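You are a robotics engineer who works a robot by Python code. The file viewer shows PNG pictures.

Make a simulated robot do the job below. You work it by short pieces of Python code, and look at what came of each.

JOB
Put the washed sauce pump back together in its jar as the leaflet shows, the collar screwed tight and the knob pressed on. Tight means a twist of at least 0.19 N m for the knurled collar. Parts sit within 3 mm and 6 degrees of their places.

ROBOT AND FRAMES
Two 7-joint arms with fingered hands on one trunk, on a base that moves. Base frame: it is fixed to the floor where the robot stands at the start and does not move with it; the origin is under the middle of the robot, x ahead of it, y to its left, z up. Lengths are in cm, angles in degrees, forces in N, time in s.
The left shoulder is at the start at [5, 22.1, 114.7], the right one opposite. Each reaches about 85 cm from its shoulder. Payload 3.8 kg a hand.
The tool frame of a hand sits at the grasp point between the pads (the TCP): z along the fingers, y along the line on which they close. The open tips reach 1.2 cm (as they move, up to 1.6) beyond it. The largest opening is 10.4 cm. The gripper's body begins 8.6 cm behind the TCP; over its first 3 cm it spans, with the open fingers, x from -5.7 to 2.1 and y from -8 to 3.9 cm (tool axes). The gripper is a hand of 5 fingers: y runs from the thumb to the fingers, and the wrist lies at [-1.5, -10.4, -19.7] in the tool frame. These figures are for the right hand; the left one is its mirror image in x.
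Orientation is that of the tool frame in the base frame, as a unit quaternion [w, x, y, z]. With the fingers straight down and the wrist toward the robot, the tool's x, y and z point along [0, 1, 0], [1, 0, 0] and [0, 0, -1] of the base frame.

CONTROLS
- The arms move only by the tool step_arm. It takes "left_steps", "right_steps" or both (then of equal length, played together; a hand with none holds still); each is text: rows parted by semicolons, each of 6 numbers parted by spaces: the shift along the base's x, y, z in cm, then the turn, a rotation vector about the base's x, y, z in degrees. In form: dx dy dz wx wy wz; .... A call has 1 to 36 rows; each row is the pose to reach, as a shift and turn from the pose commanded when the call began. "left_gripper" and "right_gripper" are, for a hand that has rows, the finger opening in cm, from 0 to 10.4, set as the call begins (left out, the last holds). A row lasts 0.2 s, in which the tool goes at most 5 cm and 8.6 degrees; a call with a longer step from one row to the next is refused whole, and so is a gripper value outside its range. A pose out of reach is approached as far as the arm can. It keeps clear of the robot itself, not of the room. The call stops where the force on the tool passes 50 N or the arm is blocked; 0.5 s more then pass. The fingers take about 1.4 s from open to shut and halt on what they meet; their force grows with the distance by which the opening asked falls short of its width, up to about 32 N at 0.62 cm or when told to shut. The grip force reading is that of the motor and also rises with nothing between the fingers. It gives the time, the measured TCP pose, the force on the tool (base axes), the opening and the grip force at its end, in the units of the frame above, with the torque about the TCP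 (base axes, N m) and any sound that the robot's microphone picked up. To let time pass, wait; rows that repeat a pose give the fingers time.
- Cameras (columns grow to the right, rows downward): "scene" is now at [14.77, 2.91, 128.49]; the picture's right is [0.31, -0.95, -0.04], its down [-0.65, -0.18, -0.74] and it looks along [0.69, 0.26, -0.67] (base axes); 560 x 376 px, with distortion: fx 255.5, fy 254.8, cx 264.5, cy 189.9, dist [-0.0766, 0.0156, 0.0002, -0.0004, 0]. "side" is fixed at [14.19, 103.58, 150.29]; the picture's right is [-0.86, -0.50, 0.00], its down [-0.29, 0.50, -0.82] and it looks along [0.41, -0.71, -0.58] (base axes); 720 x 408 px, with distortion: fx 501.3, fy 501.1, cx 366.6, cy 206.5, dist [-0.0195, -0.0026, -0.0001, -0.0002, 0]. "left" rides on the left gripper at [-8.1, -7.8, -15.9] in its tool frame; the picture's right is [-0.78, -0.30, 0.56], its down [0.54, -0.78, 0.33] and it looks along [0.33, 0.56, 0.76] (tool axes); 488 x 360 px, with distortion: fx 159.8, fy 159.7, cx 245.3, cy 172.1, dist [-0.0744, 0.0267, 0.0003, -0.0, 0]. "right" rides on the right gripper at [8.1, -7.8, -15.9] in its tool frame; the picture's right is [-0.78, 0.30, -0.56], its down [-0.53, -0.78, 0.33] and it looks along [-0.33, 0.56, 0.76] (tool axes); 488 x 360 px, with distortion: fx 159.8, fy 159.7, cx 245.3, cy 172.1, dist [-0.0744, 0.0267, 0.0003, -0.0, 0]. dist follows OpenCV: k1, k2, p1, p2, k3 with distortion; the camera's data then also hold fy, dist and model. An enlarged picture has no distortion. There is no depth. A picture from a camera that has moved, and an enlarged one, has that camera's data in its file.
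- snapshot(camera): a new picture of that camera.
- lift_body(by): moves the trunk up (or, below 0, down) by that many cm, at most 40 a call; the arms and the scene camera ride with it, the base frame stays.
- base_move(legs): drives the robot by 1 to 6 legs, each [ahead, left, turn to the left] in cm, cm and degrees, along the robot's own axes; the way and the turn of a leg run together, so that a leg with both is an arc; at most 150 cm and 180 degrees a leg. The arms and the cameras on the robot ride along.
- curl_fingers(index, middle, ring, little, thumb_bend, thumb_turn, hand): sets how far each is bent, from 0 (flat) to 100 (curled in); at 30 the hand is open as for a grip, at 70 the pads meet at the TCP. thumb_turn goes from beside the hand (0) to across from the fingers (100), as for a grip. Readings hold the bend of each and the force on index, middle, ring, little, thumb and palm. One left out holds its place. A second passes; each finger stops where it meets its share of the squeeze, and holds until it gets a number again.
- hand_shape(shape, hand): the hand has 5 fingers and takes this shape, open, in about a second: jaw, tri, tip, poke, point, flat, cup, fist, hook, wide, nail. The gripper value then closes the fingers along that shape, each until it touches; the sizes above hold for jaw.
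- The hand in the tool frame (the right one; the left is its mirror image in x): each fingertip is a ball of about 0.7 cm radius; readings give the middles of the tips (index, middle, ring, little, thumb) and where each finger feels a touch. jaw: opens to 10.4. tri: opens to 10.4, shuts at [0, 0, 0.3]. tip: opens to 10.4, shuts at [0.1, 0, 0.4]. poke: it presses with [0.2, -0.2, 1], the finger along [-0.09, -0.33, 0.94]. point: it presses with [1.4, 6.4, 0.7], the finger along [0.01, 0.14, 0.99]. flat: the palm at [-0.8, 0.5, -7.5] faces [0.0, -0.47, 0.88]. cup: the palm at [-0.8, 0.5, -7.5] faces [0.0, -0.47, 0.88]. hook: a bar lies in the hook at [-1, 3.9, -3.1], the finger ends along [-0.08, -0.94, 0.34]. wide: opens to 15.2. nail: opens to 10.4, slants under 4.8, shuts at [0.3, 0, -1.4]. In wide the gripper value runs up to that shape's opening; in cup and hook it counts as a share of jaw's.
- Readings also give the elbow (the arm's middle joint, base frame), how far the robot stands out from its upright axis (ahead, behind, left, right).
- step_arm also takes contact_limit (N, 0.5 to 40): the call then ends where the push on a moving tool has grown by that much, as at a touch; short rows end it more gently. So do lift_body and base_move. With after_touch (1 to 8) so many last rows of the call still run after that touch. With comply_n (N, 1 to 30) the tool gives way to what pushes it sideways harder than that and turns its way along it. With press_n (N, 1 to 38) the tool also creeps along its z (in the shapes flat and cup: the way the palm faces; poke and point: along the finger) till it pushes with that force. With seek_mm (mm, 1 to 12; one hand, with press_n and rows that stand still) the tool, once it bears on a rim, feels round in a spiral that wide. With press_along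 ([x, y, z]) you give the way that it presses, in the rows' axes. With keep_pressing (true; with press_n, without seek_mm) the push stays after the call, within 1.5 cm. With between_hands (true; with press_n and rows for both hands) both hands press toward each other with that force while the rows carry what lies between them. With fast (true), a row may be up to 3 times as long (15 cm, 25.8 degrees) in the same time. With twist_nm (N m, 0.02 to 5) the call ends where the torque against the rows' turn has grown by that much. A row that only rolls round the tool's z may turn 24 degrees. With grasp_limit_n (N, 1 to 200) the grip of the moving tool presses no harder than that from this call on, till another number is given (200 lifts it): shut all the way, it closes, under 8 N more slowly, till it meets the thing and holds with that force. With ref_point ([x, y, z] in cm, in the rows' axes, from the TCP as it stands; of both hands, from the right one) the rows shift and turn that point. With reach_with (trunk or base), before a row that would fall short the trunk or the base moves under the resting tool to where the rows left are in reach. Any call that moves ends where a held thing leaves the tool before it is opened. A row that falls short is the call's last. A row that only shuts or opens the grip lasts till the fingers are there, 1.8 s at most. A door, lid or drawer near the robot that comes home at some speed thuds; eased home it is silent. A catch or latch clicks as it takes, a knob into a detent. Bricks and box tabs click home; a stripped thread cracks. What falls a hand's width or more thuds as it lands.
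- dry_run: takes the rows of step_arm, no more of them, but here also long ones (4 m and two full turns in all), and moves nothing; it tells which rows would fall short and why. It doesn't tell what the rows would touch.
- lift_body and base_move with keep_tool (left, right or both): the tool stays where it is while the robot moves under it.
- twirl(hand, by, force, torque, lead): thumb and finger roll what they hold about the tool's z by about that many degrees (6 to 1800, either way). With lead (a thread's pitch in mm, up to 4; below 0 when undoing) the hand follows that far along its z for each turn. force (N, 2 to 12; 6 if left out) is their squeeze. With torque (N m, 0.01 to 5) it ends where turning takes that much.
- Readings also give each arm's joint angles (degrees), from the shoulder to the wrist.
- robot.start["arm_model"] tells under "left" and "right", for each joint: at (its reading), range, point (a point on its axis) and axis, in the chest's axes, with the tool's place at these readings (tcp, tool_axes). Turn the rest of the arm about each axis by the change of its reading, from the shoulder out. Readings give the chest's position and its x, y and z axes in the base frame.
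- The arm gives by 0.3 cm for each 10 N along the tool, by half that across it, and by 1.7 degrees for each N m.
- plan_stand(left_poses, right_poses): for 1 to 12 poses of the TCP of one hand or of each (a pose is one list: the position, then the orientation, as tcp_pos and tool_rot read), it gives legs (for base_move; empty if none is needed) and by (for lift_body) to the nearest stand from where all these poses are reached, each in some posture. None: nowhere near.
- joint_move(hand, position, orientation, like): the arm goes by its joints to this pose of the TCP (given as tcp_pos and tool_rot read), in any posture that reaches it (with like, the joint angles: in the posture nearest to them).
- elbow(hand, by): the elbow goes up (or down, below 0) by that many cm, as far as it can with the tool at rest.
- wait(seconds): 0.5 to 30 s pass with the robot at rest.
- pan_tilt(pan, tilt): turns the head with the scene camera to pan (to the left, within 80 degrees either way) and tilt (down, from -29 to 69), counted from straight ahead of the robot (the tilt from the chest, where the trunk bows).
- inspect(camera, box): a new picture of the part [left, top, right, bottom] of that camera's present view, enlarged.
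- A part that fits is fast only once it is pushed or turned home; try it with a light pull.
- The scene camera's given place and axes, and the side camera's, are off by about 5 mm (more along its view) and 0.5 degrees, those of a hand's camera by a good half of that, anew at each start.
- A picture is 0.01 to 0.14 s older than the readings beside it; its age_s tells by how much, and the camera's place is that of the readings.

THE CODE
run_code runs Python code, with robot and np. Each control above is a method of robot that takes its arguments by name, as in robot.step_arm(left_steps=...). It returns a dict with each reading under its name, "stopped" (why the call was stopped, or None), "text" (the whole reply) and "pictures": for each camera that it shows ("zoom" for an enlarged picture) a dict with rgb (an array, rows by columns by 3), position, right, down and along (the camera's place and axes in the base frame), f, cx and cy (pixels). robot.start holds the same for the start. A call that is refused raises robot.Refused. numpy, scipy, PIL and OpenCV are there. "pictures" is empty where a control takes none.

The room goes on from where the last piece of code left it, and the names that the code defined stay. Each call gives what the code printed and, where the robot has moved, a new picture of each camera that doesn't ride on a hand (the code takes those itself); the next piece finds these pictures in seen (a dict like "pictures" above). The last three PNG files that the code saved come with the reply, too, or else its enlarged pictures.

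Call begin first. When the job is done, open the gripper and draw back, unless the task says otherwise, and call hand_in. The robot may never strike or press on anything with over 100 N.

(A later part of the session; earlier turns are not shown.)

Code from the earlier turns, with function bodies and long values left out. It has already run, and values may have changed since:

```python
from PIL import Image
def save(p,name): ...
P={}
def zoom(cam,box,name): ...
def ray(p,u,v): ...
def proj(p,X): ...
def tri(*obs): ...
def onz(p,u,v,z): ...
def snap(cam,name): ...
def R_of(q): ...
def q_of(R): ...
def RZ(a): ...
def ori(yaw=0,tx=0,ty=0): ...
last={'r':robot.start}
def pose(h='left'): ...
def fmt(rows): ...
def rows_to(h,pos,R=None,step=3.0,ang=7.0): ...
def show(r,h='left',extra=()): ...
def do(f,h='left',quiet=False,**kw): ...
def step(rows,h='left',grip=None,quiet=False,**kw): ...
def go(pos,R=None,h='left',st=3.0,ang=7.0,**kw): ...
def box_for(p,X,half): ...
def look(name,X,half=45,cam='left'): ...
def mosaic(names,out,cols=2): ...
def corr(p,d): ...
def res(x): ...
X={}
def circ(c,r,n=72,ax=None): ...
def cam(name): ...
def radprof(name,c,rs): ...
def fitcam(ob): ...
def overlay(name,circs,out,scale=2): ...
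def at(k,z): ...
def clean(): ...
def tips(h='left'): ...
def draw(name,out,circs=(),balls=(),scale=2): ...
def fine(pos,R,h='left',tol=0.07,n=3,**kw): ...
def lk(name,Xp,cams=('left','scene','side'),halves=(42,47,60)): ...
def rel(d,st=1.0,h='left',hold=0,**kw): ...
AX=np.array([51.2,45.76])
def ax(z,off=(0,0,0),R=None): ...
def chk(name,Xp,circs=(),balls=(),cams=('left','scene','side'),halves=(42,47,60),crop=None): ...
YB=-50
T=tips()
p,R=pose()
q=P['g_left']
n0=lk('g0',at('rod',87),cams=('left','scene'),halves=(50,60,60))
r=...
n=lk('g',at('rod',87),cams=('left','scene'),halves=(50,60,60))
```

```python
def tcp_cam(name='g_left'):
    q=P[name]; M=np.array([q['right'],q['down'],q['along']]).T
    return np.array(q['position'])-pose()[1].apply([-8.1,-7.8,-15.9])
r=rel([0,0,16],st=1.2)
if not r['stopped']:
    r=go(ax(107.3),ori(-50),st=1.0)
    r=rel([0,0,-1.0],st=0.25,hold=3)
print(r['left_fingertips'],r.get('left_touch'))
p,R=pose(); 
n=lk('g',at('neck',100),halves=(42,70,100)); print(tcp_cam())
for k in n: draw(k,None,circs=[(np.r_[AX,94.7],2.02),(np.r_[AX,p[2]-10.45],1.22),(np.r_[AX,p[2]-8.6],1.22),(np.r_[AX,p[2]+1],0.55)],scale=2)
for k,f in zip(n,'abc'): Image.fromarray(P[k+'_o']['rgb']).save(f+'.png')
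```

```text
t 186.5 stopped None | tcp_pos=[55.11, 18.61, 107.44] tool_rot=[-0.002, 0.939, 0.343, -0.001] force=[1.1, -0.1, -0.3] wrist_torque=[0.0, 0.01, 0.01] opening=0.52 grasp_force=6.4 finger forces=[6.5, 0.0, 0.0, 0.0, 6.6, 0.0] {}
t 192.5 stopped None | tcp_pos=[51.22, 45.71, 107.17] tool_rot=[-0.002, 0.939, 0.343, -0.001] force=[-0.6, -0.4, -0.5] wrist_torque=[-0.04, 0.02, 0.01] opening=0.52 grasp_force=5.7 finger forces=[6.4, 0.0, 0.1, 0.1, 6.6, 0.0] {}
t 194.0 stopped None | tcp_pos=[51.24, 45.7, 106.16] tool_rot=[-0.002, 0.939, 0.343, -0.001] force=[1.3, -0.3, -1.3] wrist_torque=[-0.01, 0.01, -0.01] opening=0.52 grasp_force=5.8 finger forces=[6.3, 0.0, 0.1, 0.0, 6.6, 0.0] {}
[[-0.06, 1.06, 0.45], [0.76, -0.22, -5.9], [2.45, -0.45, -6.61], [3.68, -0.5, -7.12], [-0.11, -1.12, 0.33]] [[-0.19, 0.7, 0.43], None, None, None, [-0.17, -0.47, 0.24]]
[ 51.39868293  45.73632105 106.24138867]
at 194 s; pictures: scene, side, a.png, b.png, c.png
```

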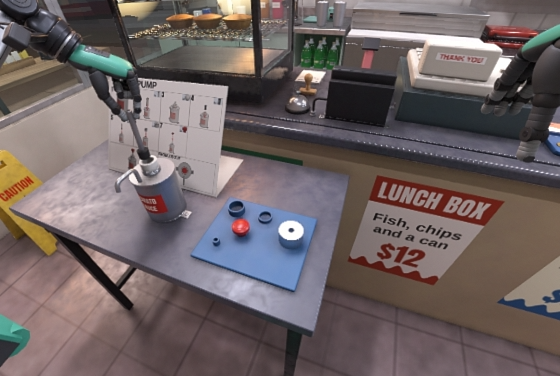

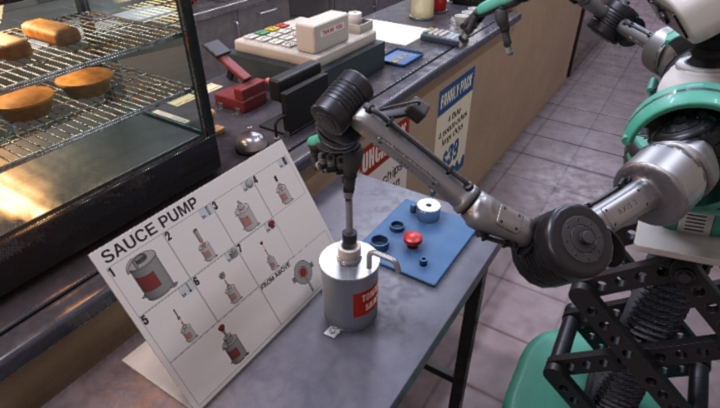

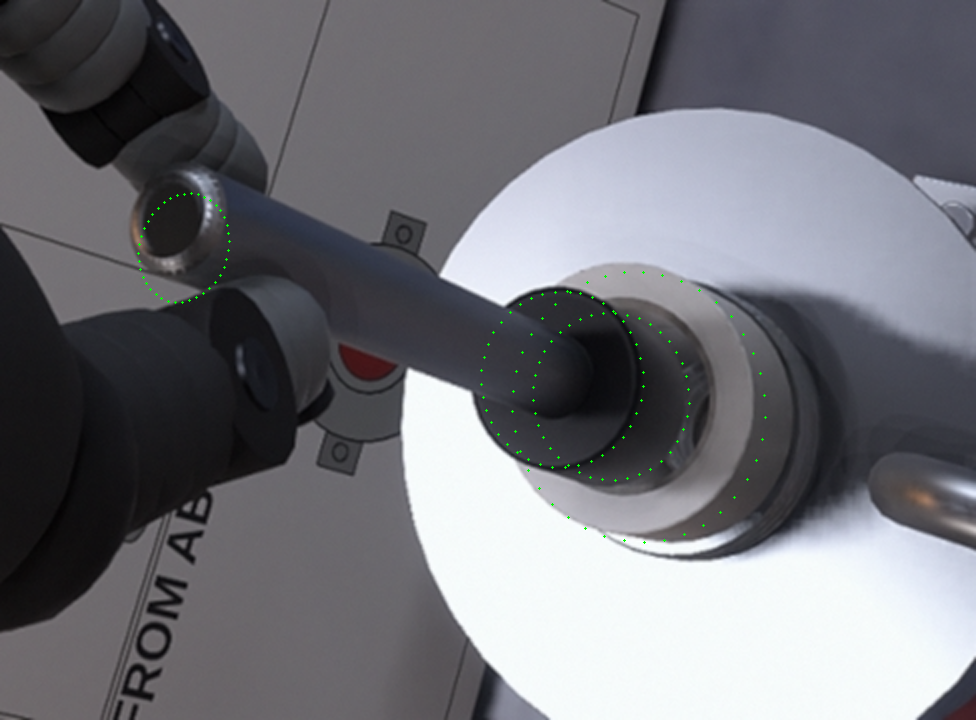

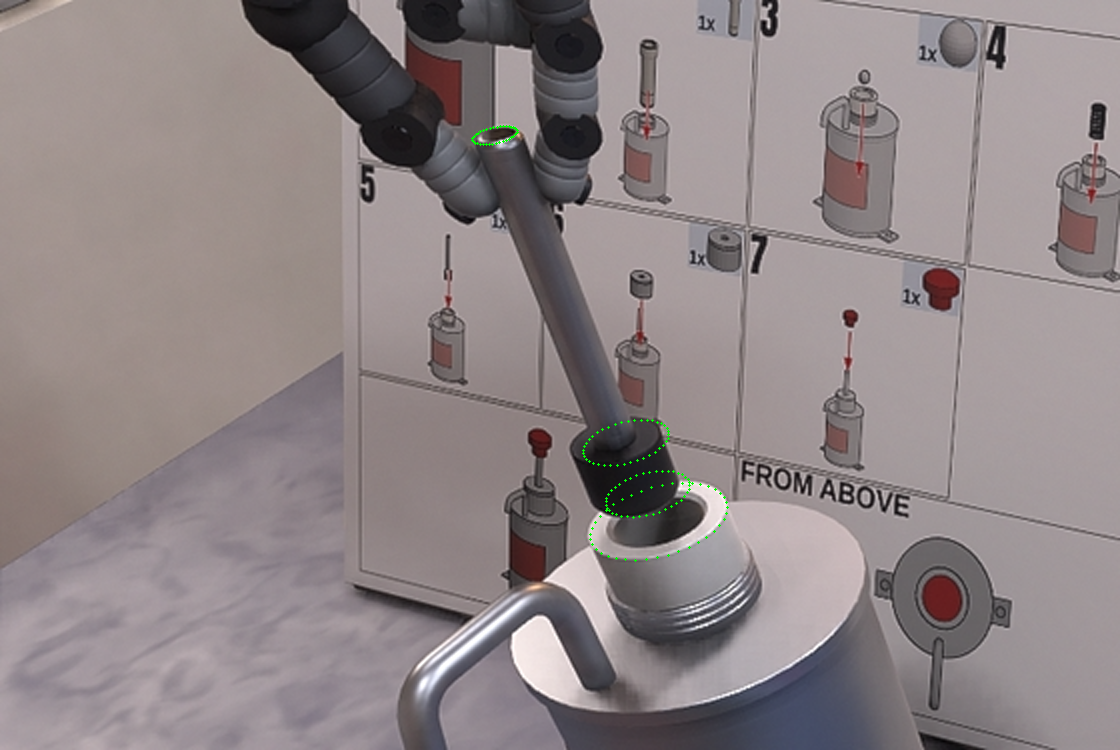

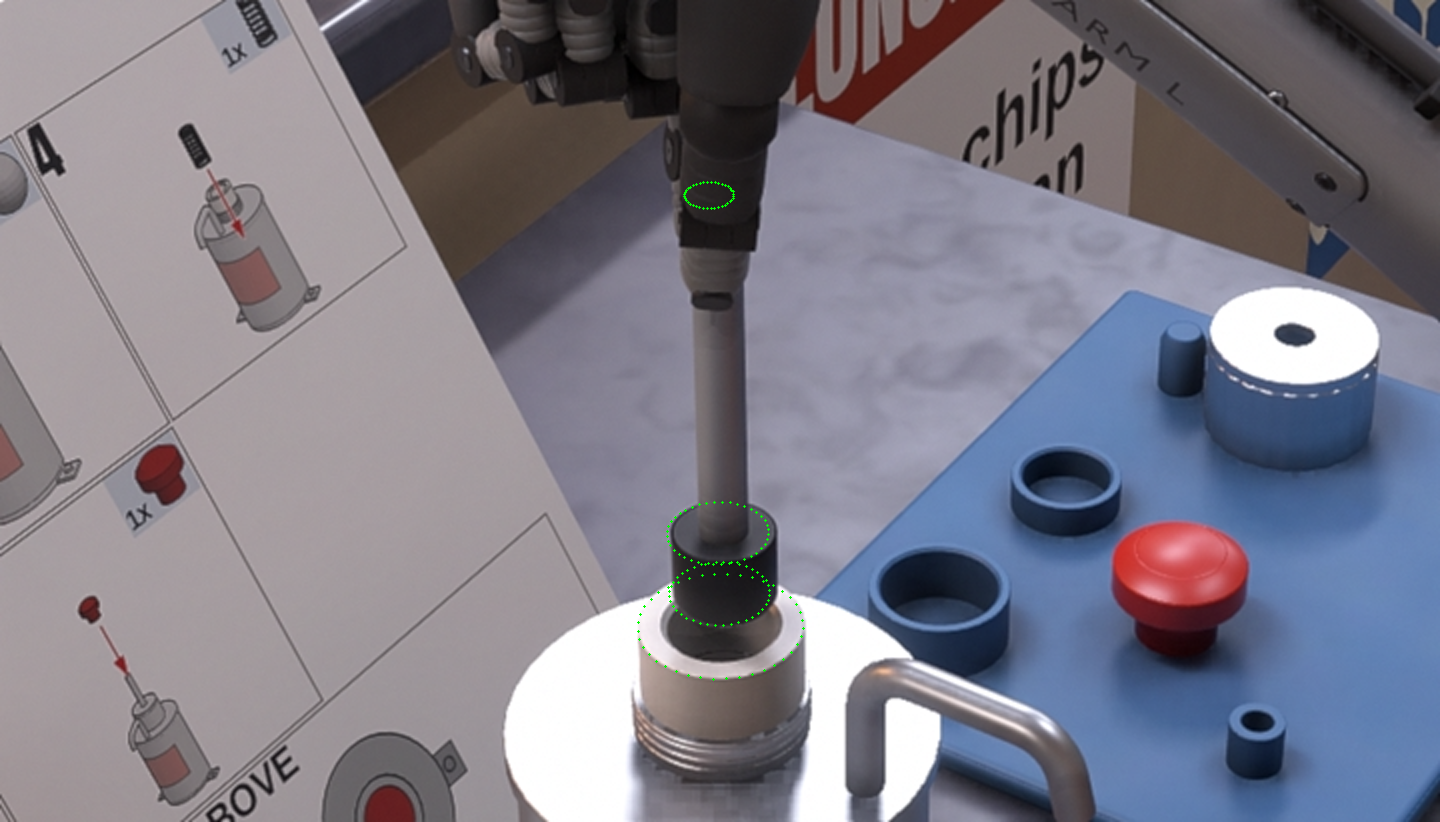

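```python
r=rel([0.07,0.19,-0.5,-2.0,-0.7,0],st=0.2,hold=3)
p,R=pose()
chk('g',at('neck',97.5),circs=[(np.r_[AX,94.7],2.02),(np.r_[AX,p[2]-10.45],1.25),(np.r_[AX,p[2]-8.6],1.25),(np.r_[AX,p[2]-4],0.55)])
```

```text
t 195.3 stopped None | tcp_pos=[51.43, 45.95, 105.67] tool_rot=[0.017, 0.939, 0.343, -0.002] force=[-0.3, 0.4, -0.1] wrist_torque=[-0.02, -0.02, 0.0] opening=0.52 grasp_force=6.4 finger forces=[6.4, 0.1, 0.1, 0.0, 6.5, 0.0] {}
at 195 s; pictures: scene, side, m.png
```

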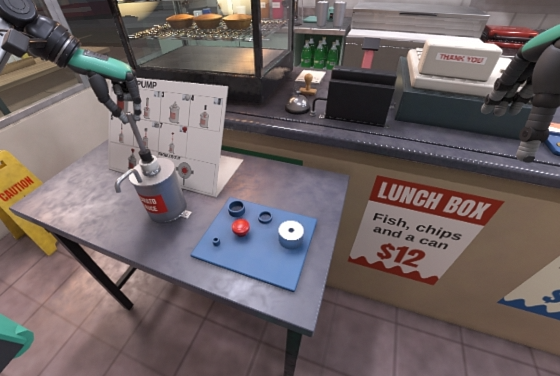

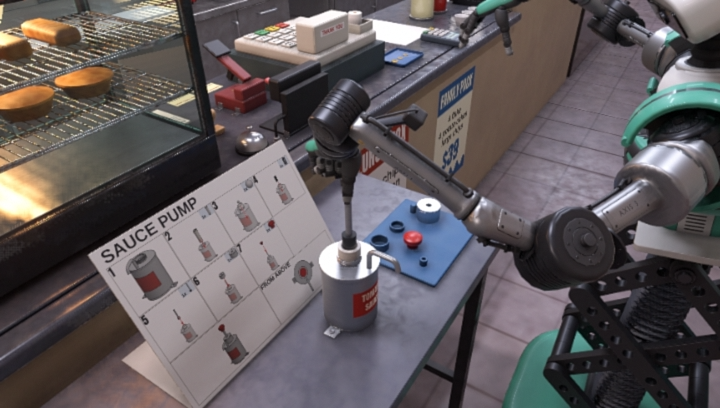

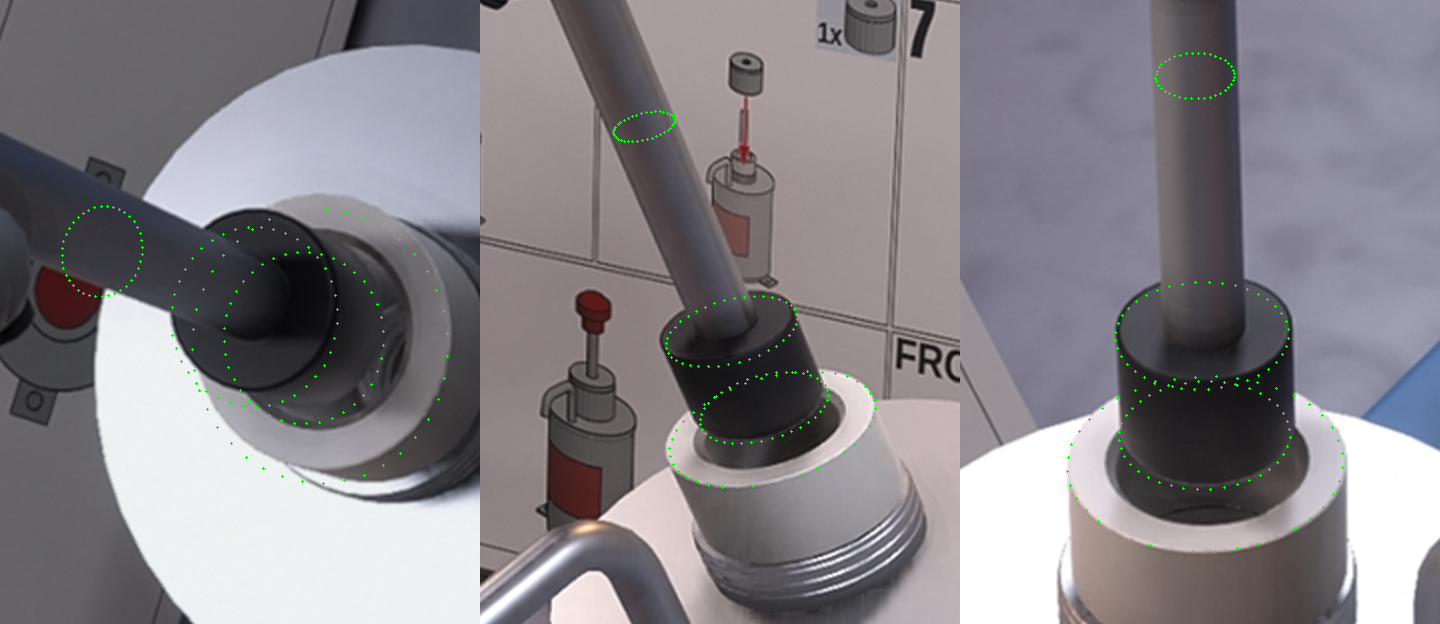

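```python
r=rel([0.02,-0.02,-2.5],st=0.15,contact_limit=2)
if not r['stopped']:
    r=rel([0,0,-4.5],st=0.2,contact_limit=2)
print(r.get('left_touch'))
r=do('wait',seconds=1.0)
p,R=pose()
chk('g',at('neck',97.5),circs=[(np.r_[AX,94.7],2.02),(np.r_[AX,p[2]+1],0.55)])
```

```text
t 199.0 stopped None | tcp_pos=[51.38, 46.0, 103.13] tool_rot=[0.017, 0.94, 0.342, -0.002] force=[0.0, 0.3, 0.0] wrist_torque=[0.0, -0.01, 0.0] opening=0.52 grasp_force=6.0 finger forces=[6.5, 0.0, 0.0, 0.0, 6.6, 0.0] {}
t 202.8 stopped stopped in row 16 (left hand): the force on the tool changed by as much as was asked; the commanded pose now lies on the row's line, as far along as the tool got | tcp_pos=[51.26, 46.0, 100.6] tool_rot=[0.018, 0.939, 0.343, -0.002] force=[-0.1, 0.2, 0.0] wrist_torque=[0.0, 0.01, 0.0] opening=0.51 grasp_force=6.0 finger forces=[6.6, 0.0, 0.0, 0.0, 6.7, 0.1] {}
[[-0.26, 0.63, 0.4], None, None, None, [-0.23, -0.49, 0.34]]
t 203.8 stopped None | tcp_pos=[51.26, 46.0, 100.59] tool_rot=[0.018, 0.939, 0.343, -0.001] force=[-0.7, -0.3, 1.4] wrist_torque=[0.04, -0.01, 0.02] opening=0.52 grasp_force=6.2 finger forces=[6.5, 0.1, 0.0, 0.0, 6.6, 0.0] {}
at 204 s; pictures: scene, side, m.png
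```

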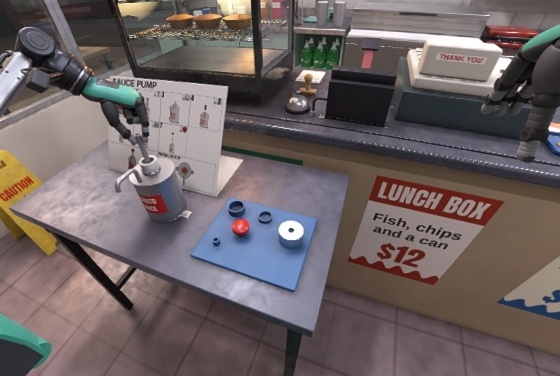

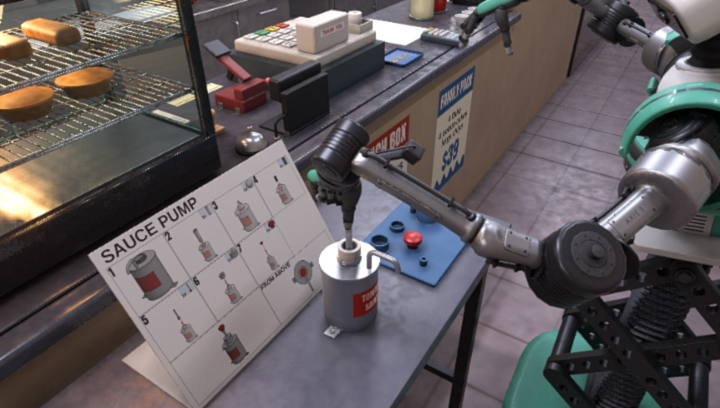

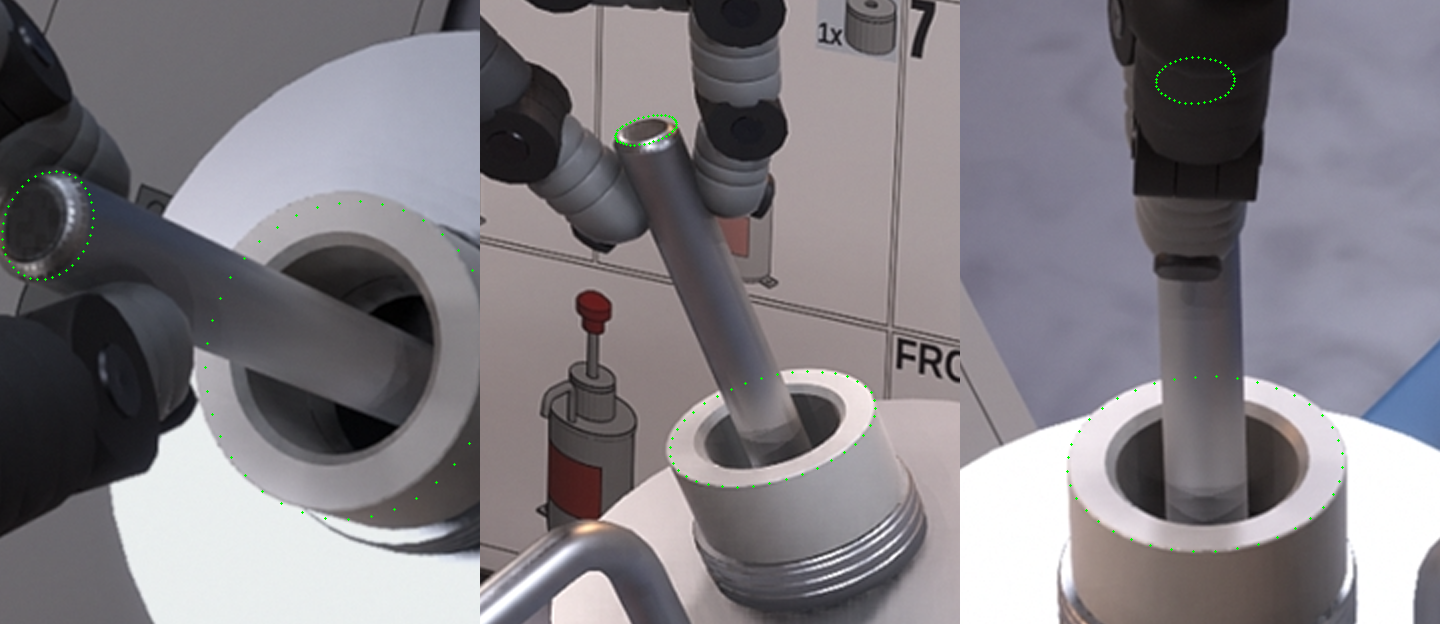

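```python
r=step([np.zeros(6)]*5,grip=3.0)
rel([0,0,4.5],st=0.8)
n=chk('rd',np.r_[AX,98.5],circs=[(np.r_[AX,94.7],2.02),(np.r_[AX,101.5],0.55)])
```

```text
t 206.1 stopped None | tcp_pos=[51.27, 46.01, 100.58] tool_rot=[0.018, 0.939, 0.343, -0.002] force=[-0.5, 0.5, 0.9] wrist_torque=[-0.01, -0.01, 0.02] opening=2.68 grasp_force=0.1 finger forces=[0.1, 0.1, 0.1, 0.0, 0.0, 0.1] {}
t 207.7 stopped None | tcp_pos=[51.41, 45.93, 104.98] tool_rot=[0.018, 0.939, 0.343, -0.002] force=[0.3, -0.5, 0.2] wrist_torque=[-0.04, 0.03, -0.02] opening=2.68 grasp_force=0.1 finger forces=[0.1, 0.0, 0.0, 0.0, 0.0, 0.0] {}
at 208 s; pictures: scene, side, m.png
```

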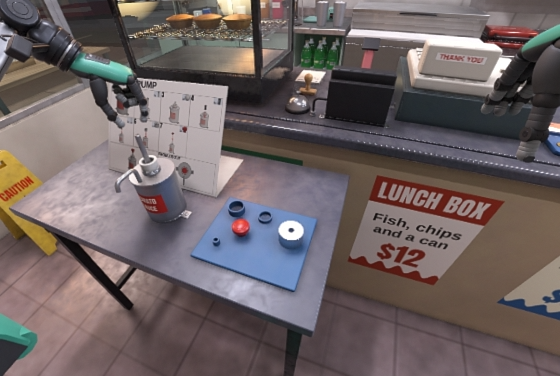

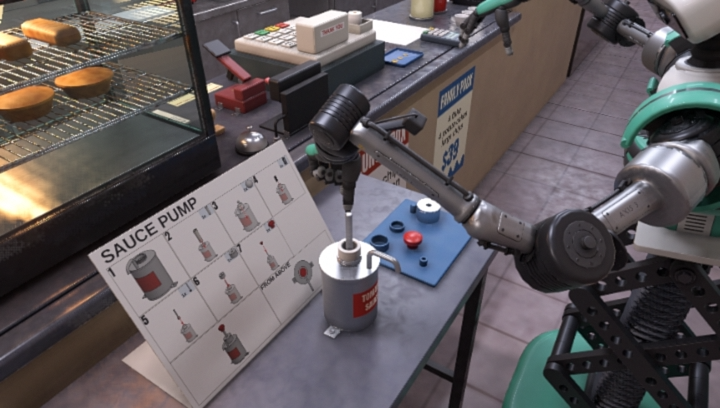

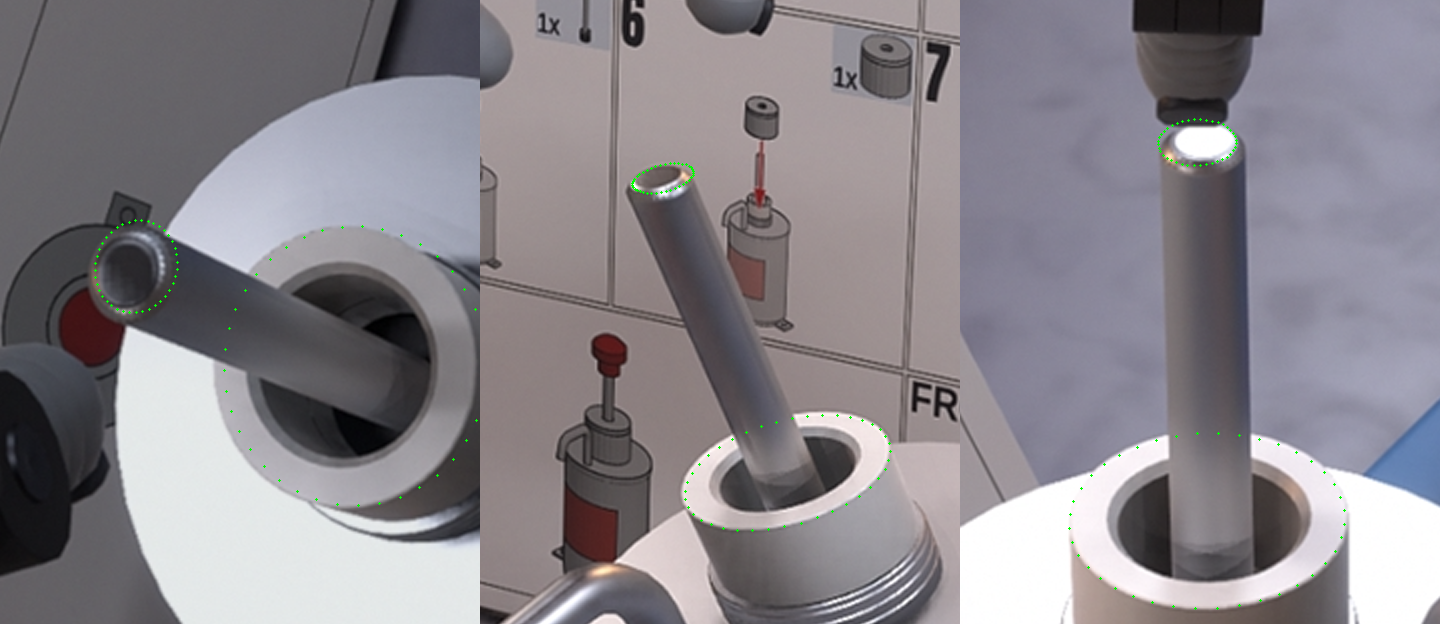

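```python
rel([0,0,2],st=1)
for yaw in [-90,-100,-110,-120,-130]:
    rows=rows_to('left',ax(95),ori(-35),step=5,ang=8)
    p0,R0=pose()
    for y in np.arange(-42,yaw-1,-8):
        rows.append(np.r_[ax(95)-p0,np.degrees((ori(y)*R0.inv()).as_rotvec())])
    print(yaw,robot.dry_run(left_steps=fmt(rows))['text'][:200])
go((52,30,105),ori(YB))
do('hand_shape',quiet=True,shape='tri',hand='left')
go(at('collar',95),ori(YB),grip=7.8)
go(at('collar',85.5),ori(YB),st=1.2,contact_limit=3)
T=tips()
chk('g',at('collar',83),circs=[(X['collar'],2.78),(X['collar'],0.68)],balls=[(T[0],0.7),(T[1],0.7),(T[4],0.7)],halves=(55,60,80)); print(tcp_cam())
```

```text
t 208.5 stopped None | tcp_pos=[51.29, 45.87, 107.04] tool_rot=[0.018, 0.94, 0.342, -0.004] force=[-0.3, -0.7, 1.1] wrist_torque=[0.02, 0.01, 0.0] opening=2.68 grasp_force=0.1 finger forces=[0.0, 0.1, 0.0, 0.1, 0.0, 0.0] {}
-90 every row is in reach
left fingertips at the last pose, as now bent (base frame): [[51.2, 43.5, 94.5], [52.1, 46.2, 99.8], [53.7, 46.5, 100.5], [54.9, 46.6, 101.2], [51.2, 48.1, 94.7]]
-100 every row is in reach
left fingertips at the last pose, as now bent (base frame): [[50.9, 43.5, 94.5], [52.1, 46.1, 99.8], [53.8, 46.2, 100.5], [55.0, 46.1, 101.2], [51.6, 48.1, 94.7]]
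-110 every row is in reach
left fingertips at the last pose, as now bent (base frame): [[50.6, 43.6, 94.5], [52.2, 46.0, 99.8], [53.8, 45.8, 100.5], [55.0, 45.6, 101.2], [51.9, 48.0, 94.7]]
-120 every row is in reach
left fingertips at the last pose, as now bent (base frame): [[50.3, 43.7, 94.5], [52.2, 45.9, 99.8], [53.8, 45.5, 100.5], [54.9, 45.1, 101.2], [52.2, 47.9, 94.7]]
-130 every row is in reach
left fingertips at the last pose, as now bent (base frame): [[49.7, 44.1, 94.5], [52.2, 45.6, 99.8], [53.6, 44.8, 100.5], [54.6, 44.1, 101.2], [52.7, 47.6, 94.7]]
t 210.3 stopped None | tcp_pos=[51.96, 30.02, 104.92] tool_rot=[-0.002, 0.94, 0.341, 0.002] force=[1.0, 0.4, -0.4] wrist_torque=[-0.02, 0.05, 0.0] opening=2.69 grasp_force=0.1 finger forces=[0.1, 0.0, 0.0, 0.0, 0.1, 0.0] {}
t 213.5 stopped None | tcp_pos=[50.79, 10.84, 95.09] tool_rot=[0.003, 0.94, 0.341, 0.001] force=[0.0, 0.9, -0.3] wrist_torque=[-0.01, -0.02, 0.02] opening=7.7 grasp_force=0.0 finger forces=[0.1, 0.1, 0.0, 0.0, 0.1, 0.1] {}
t 217.7 stopped None | tcp_pos=[50.87, 10.91, 85.48] tool_rot=[0.0, 0.939, 0.343, 0.001] force=[0.2, -0.2, 0.0] wrist_torque=[0.01, 0.0, 0.0] opening=7.7 grasp_force=0.1 finger forces=[0.0, 0.1, 0.0, 0.0, 0.0, 0.0] {}
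[50.86031295 10.63832518 85.51060736]
at 218 s; pictures: scene, side, m.png
```

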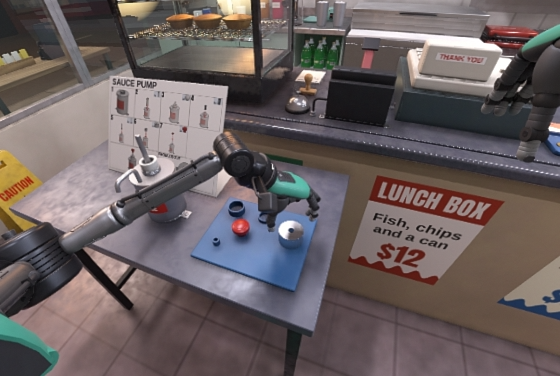

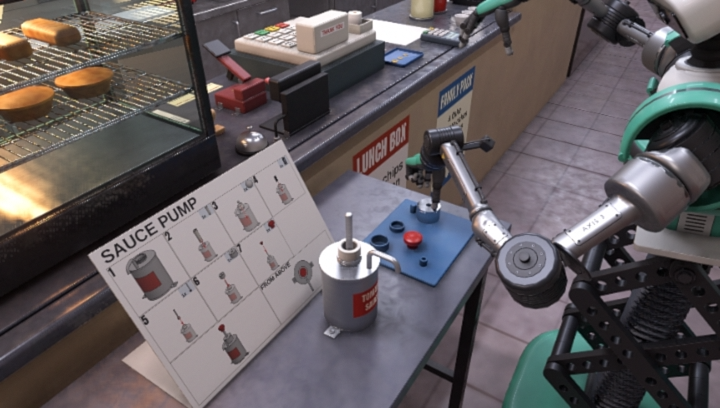

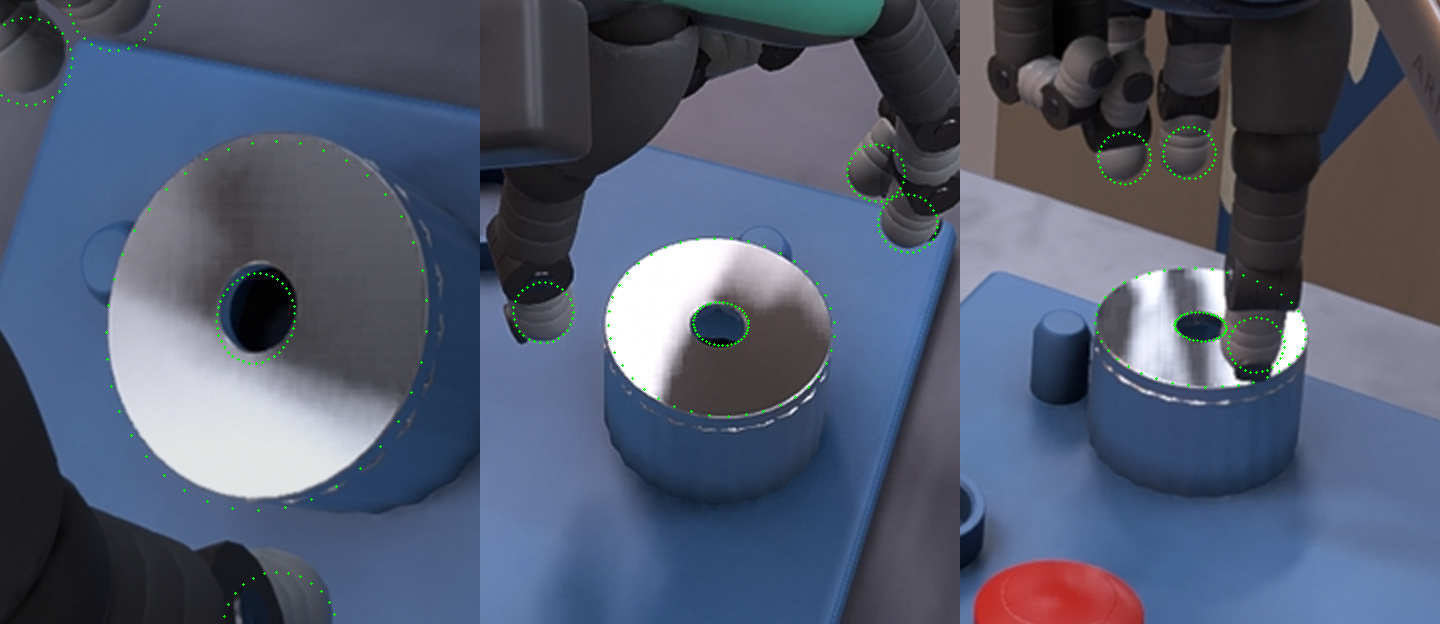

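```python
r=rel([-0.06,0.02,-3.45],st=0.4,contact_limit=3)
r=step([np.zeros(6)]*3,grip=6.3)
r=step([np.zeros(6)]*8,grip=0,grasp_limit_n=7)
r=step([np.zeros(6)]*4,grip=0,grasp_limit_n=13)
print(r['left_fingertips'],r.get('left_touch'))
chk('g',at('collar',82),circs=[(X['collar'],2.78),(X['collar'],0.68)],halves=(55,60,80)); print(tcp_cam())
```

```text
t 219.8 stopped None | tcp_pos=[50.78, 10.87, 82.1] tool_rot=[-0.001, 0.939, 0.343, 0.001] force=[-0.2, 0.2, -0.1] wrist_torque=[0.0, 0.0, 0.03] opening=7.7 grasp_force=0.1 finger forces=[0.0, 0.1, 0.0, 0.0, 0.1, 0.0] {}
t 220.9 stopped None | tcp_pos=[50.8, 10.87, 82.14] tool_rot=[0.0, 0.939, 0.343, 0.001] force=[0.0, -0.4, 0.1] wrist_torque=[-0.02, 0.0, -0.01] opening=6.27 grasp_force=0.1 finger forces=[0.0, 0.0, 0.1, 0.0, 0.0, 0.1] {}
t 223.3 stopped None | tcp_pos=[50.79, 10.86, 82.13] tool_rot=[0.0, 0.939, 0.343, 0.001] force=[-0.5, -1.5, 0.8] wrist_torque=[-0.01, 0.03, 0.01] opening=4.94 grasp_force=7.7 finger forces=[3.8, 2.8, 0.0, 0.0, 6.5, 0.0] {}
t 224.2 stopped None | tcp_pos=[50.8, 10.87, 82.13] tool_rot=[0.0, 0.939, 0.343, 0.001] force=[0.6, 0.2, 0.9] wrist_torque=[0.02, 0.0, -0.01] opening=4.75 grasp_force=13.0 finger forces=[6.6, 5.6, 0.0, 0.0, 12.3, 0.0] {}
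[[-0.87, 3.2, 0.39], [0.88, 3.11, 0.43], [2.67, -0.43, -6.58], [3.65, -0.55, -7.14], [0.08, -3.22, 0.39]] [[-0.83, 2.75, 0.38], [0.84, 2.62, 0.42], None, None, [-0.11, -2.71, 0.3]]
[50.77031295 10.72832518 82.18060736]
at 224 s; pictures: scene, side, m.png
```

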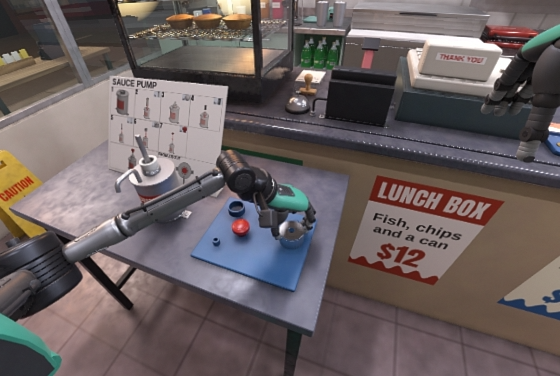

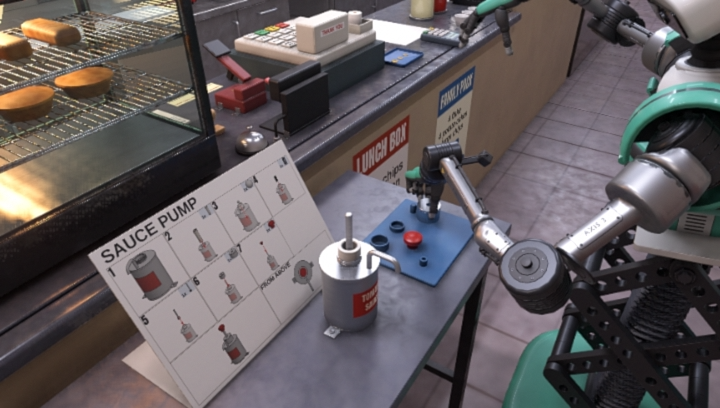

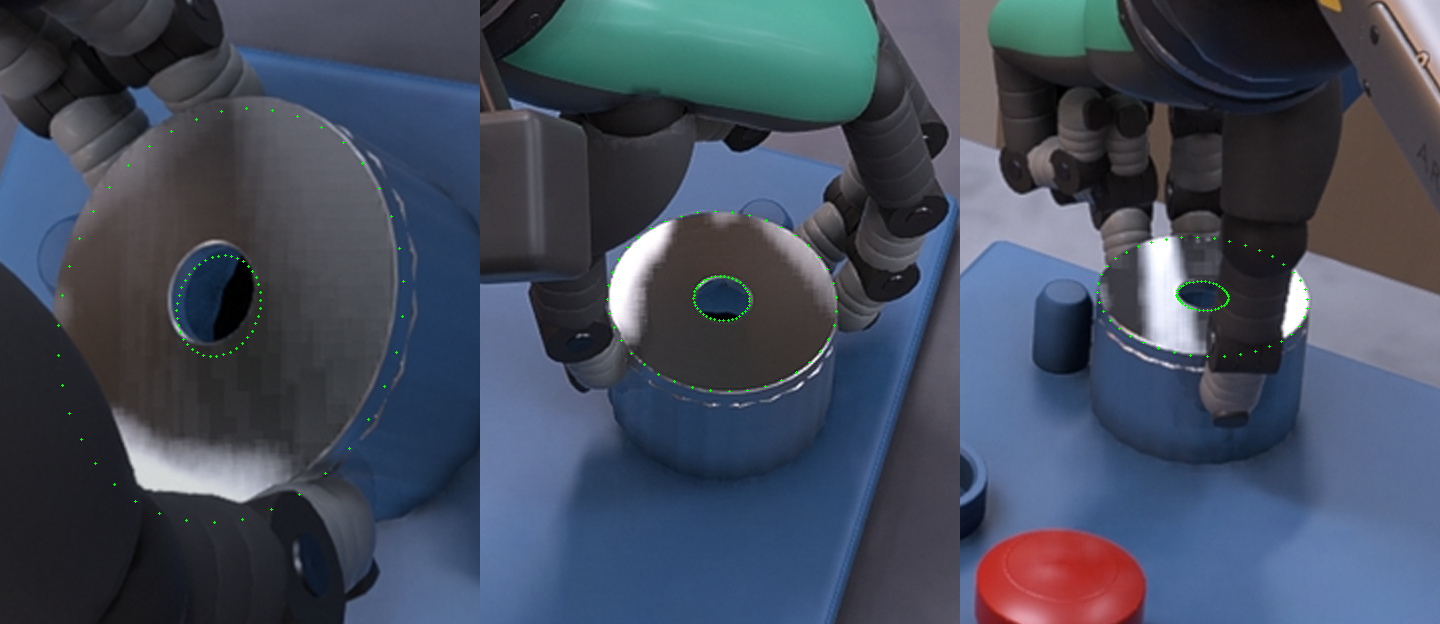

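```python
r=rel([0,0,2],st=0.4); print(r.get('left_touch'))
if not r['stopped']: r=rel([0,0,22.5],st=1.5)
if not r['stopped']: r=go(np.r_[51.15,45.77,106.6],ori(-50),st=1.3)
if not r['stopped']: r=rel([0,0,-1.3],st=0.3,hold=2,contact_limit=2)
print(r['left_fingertips'],r.get('left_touch'))
p,R=pose(); RT=np.array([51.13,45.77])
chk('g',np.r_[AX,103],circs=[(np.r_[RT,101.5],0.6),(np.r_[RT,p[2]+0.47],2.78),(np.r_[RT,p[2]+0.47],0.68),(np.r_[RT,p[2]-3.08],2.78)],halves=(50,55,70)); print(tcp_cam())
```

```text
t 225.7 stopped None | tcp_pos=[50.78, 10.83, 84.05] tool_rot=[-0.001, 0.939, 0.344, 0.001] force=[-0.4, 0.2, -0.7] wrist_torque=[-0.02, 0.0, 0.0] opening=4.75 grasp_force=13.1 finger forces=[6.7, 5.8, 0.1, 0.1, 12.7, 0.0] {}
[[-0.86, 2.73, 0.38], [0.82, 2.53, 0.45], None, None, [0.04, -2.59, 0.37]]
t 229.1 stopped None | tcp_pos=[50.81, 10.75, 106.45] tool_rot=[0.0, 0.939, 0.343, 0.002] force=[-0.1, 0.1, -0.5] wrist_torque=[-0.05, 0.05, 0.02] opening=4.75 grasp_force=12.9 finger forces=[7.3, 5.5, 0.1, 0.0, 12.9, 0.1] {}
t 234.9 stopped None | tcp_pos=[51.18, 45.83, 106.73] tool_rot=[0.001, 0.939, 0.343, 0.002] force=[0.4, 0.3, -0.2] wrist_torque=[-0.01, -0.01, 0.05] opening=4.74 grasp_force=13.3 finger forces=[7.1, 5.2, 0.0, 0.0, 12.5, 0.0] {}
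t 236.6 stopped None | tcp_pos=[51.05, 45.8, 105.33] tool_rot=[-0.001, 0.939, 0.343, -0.003] force=[-0.4, -0.6, -0.6] wrist_torque=[-0.02, -0.03, -0.01] opening=4.74 grasp_force=13.0 finger forces=[6.6, 6.4, 0.0, 0.1, 12.5, 0.0] {}
[[-0.87, 3.2, 0.39], [0.83, 3.12, 0.36], [2.67, -0.43, -6.58], [3.65, -0.55, -7.14], [-0.02, -3.18, 0.27]] [[-0.92, 2.67, 0.4], [0.71, 2.6, 0.38], None, None, [-0.11, -2.72, 0.25]]
[ 51.189679    45.76454782 105.25949469]
at 237 s; pictures: scene, side, m.png
```

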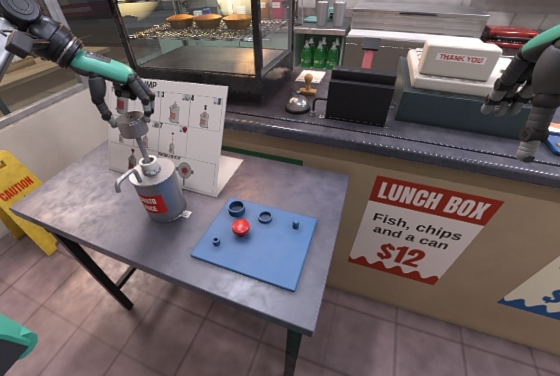

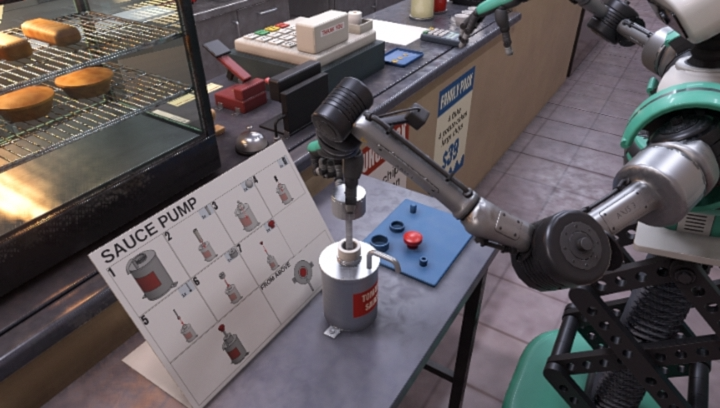

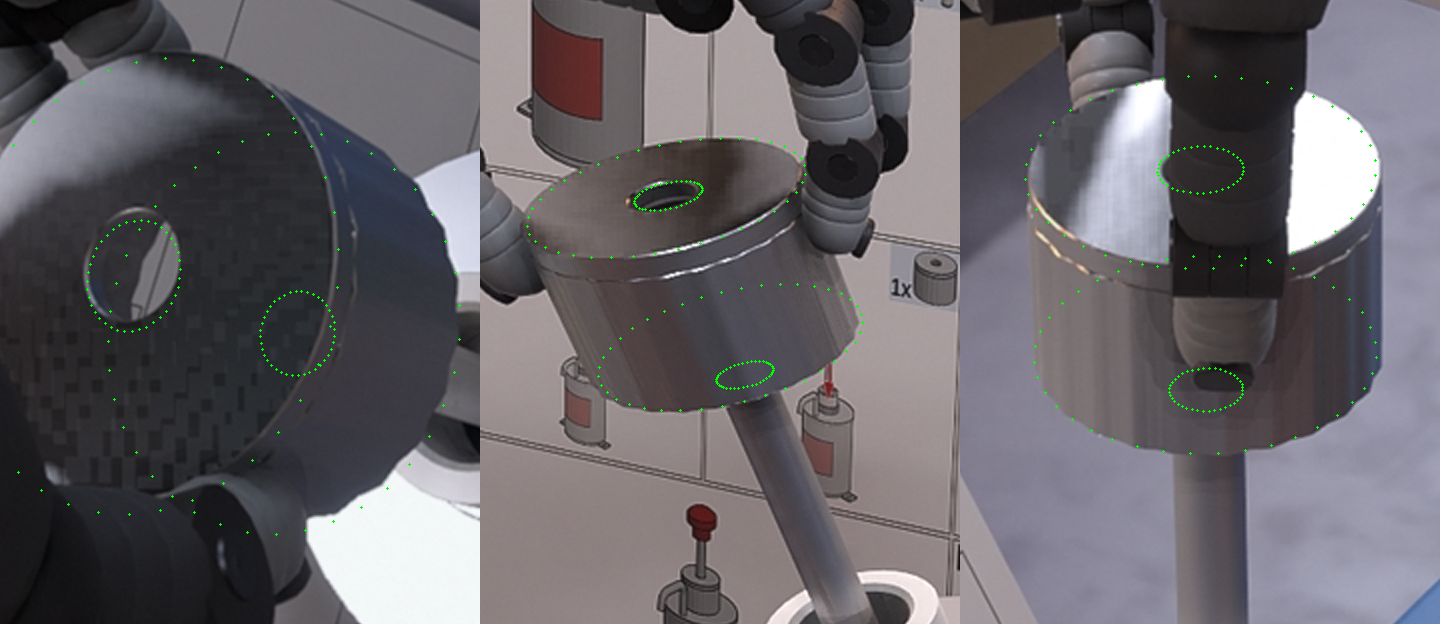

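```python
r=rel([0,0,-3.2],st=0.3,contact_limit=2)
if not r['stopped']: r=rel([0,0,-2.2],st=0.1,contact_limit=2)
print(r.get('left_touch'))
p,R=pose()
chk('g',np.r_[AX,100],circs=[(np.r_[RT,101.5],0.6),(np.r_[AX,p[2]+0.47],2.78)],halves=(50,55,70)); print(tcp_cam())
```

```text
t 239.3 stopped None | tcp_pos=[51.08, 45.81, 102.13] tool_rot=[-0.001, 0.939, 0.343, -0.003] force=[0.5, -0.3, -0.6] wrist_torque=[0.02, 0.04, 0.01] opening=4.74 grasp_force=13.1 finger forces=[6.9, 5.6, 0.0, 0.0, 12.3, 0.0] {}
t 244.2 stopped None | tcp_pos=[51.13, 46.03, 100.07] tool_rot=[-0.001, 0.939, 0.343, -0.003] force=[0.3, 1.0, -0.8] wrist_torque=[-0.01, -0.01, 0.03] opening=4.75 grasp_force=12.7 finger forces=[6.5, 5.9, 0.1, 0.0, 12.2, 0.0] {}
[[-0.96, 2.7, 0.44], [0.83, 2.61, 0.39], None, None, [-0.01, -2.71, 0.33]]
[ 51.149679    45.88454782 100.07949469]
at 244 s; pictures: scene, side, m.png
```

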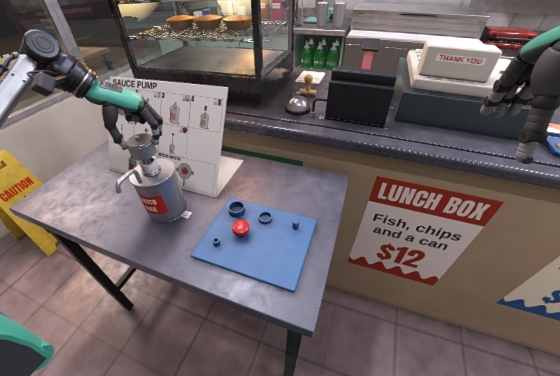

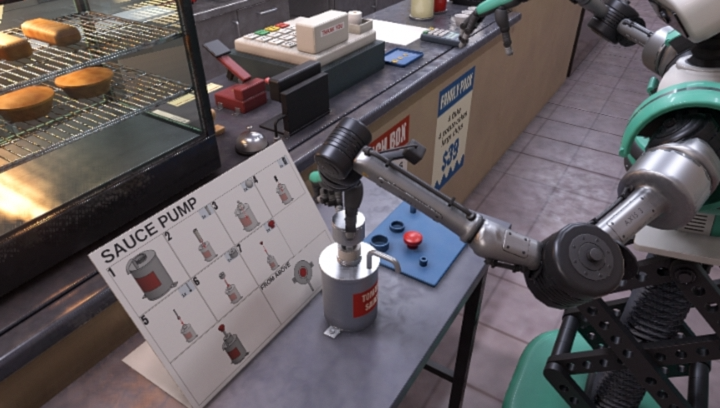

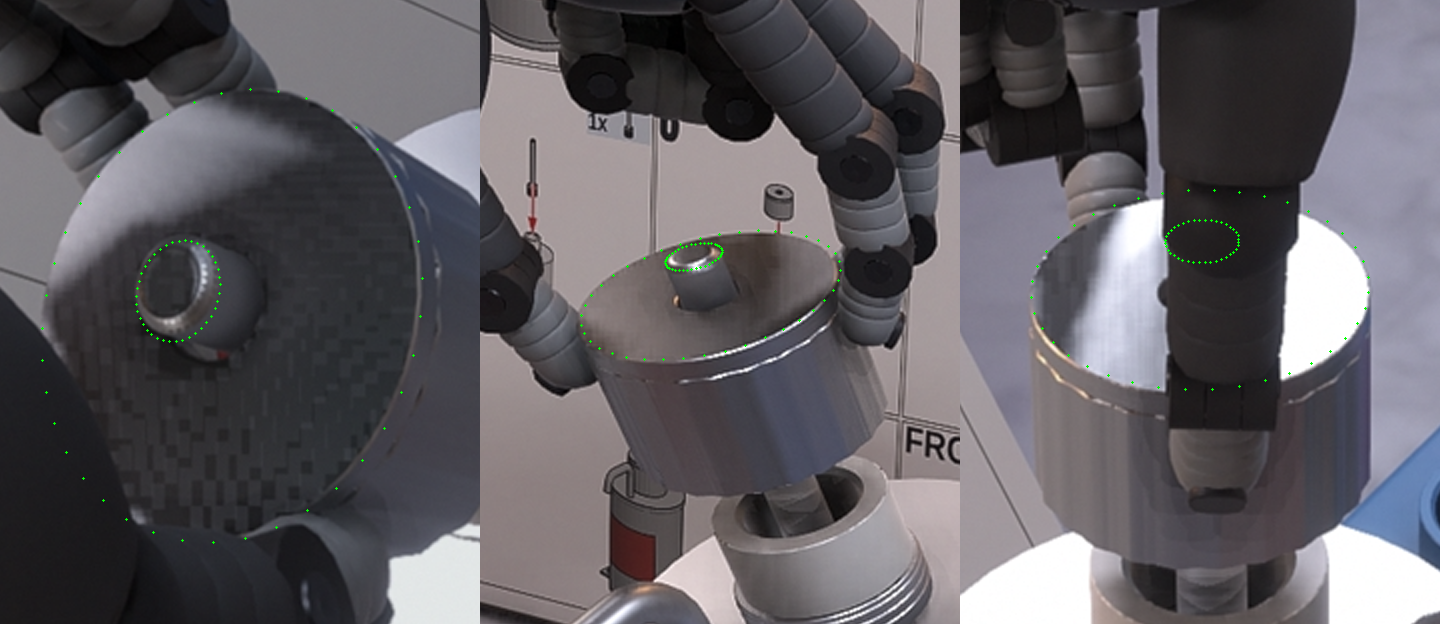

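```python
r=rel([0.02,-0.06,-3.4],st=0.15,contact_limit=2.5)
if not r['stopped']: r=rel([0,0,-2.2],st=0.1,contact_limit=2.5)
print(r.get('left_touch'))
r=do('wait',seconds=1.0); print(r['left_mean force'] if 'left_mean force' in r else '')
p,R=pose()
chk('g',np.r_[AX,95.5],circs=[(np.r_[RT,101.5],0.6),(np.r_[AX,p[2]+0.47],2.78),(np.r_[AX,p[2]-3.08],2.78)],halves=(50,55,70)); print(tcp_cam())
```

```text
t 249.1 stopped None | tcp_pos=[51.2, 45.78, 96.44] tool_rot=[0.0, 0.939, 0.343, -0.004] force=[-0.8, 0.6, -0.7] wrist_torque=[-0.01, -0.01, 0.01] opening=4.68 grasp_force=13.3 finger forces=[6.8, 5.8, 0.0, 0.0, 12.4, 0.0] {}
t 251.6 stopped stopped in row 10 (left hand): the force on the tool changed by as much as was asked; the commanded pose now lies on the row's line, as far along as the tool got | tcp_pos=[51.22, 45.87, 95.7] tool_rot=[0.001, 0.939, 0.344, -0.003] force=[1.9, 0.3, -0.4] wrist_torque=[-0.04, -0.04, 0.02] opening=4.67 grasp_force=13.2 finger forces=[6.8, 6.3, 0.0, 0.0, 12.6, 0.0] {}
[[-0.81, 2.68, 0.41], [0.79, 2.56, 0.38], None, None, [-0.02, -2.62, 0.32]]
t 252.6 stopped None | tcp_pos=[51.22, 45.87, 95.7] tool_rot=[0.001, 0.939, 0.344, -0.003] force=[2.5, 0.7, -2.1] wrist_torque=[-0.02, -0.03, 0.04] opening=4.67 grasp_force=13.3 finger forces=[6.8, 6.4, 0.1, 0.0, 12.5, 0.0] {}
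[1.68, 0.48, -0.89]
[51.16306211 45.74571995 95.83766251]
at 253 s; pictures: scene, side, m.png
```

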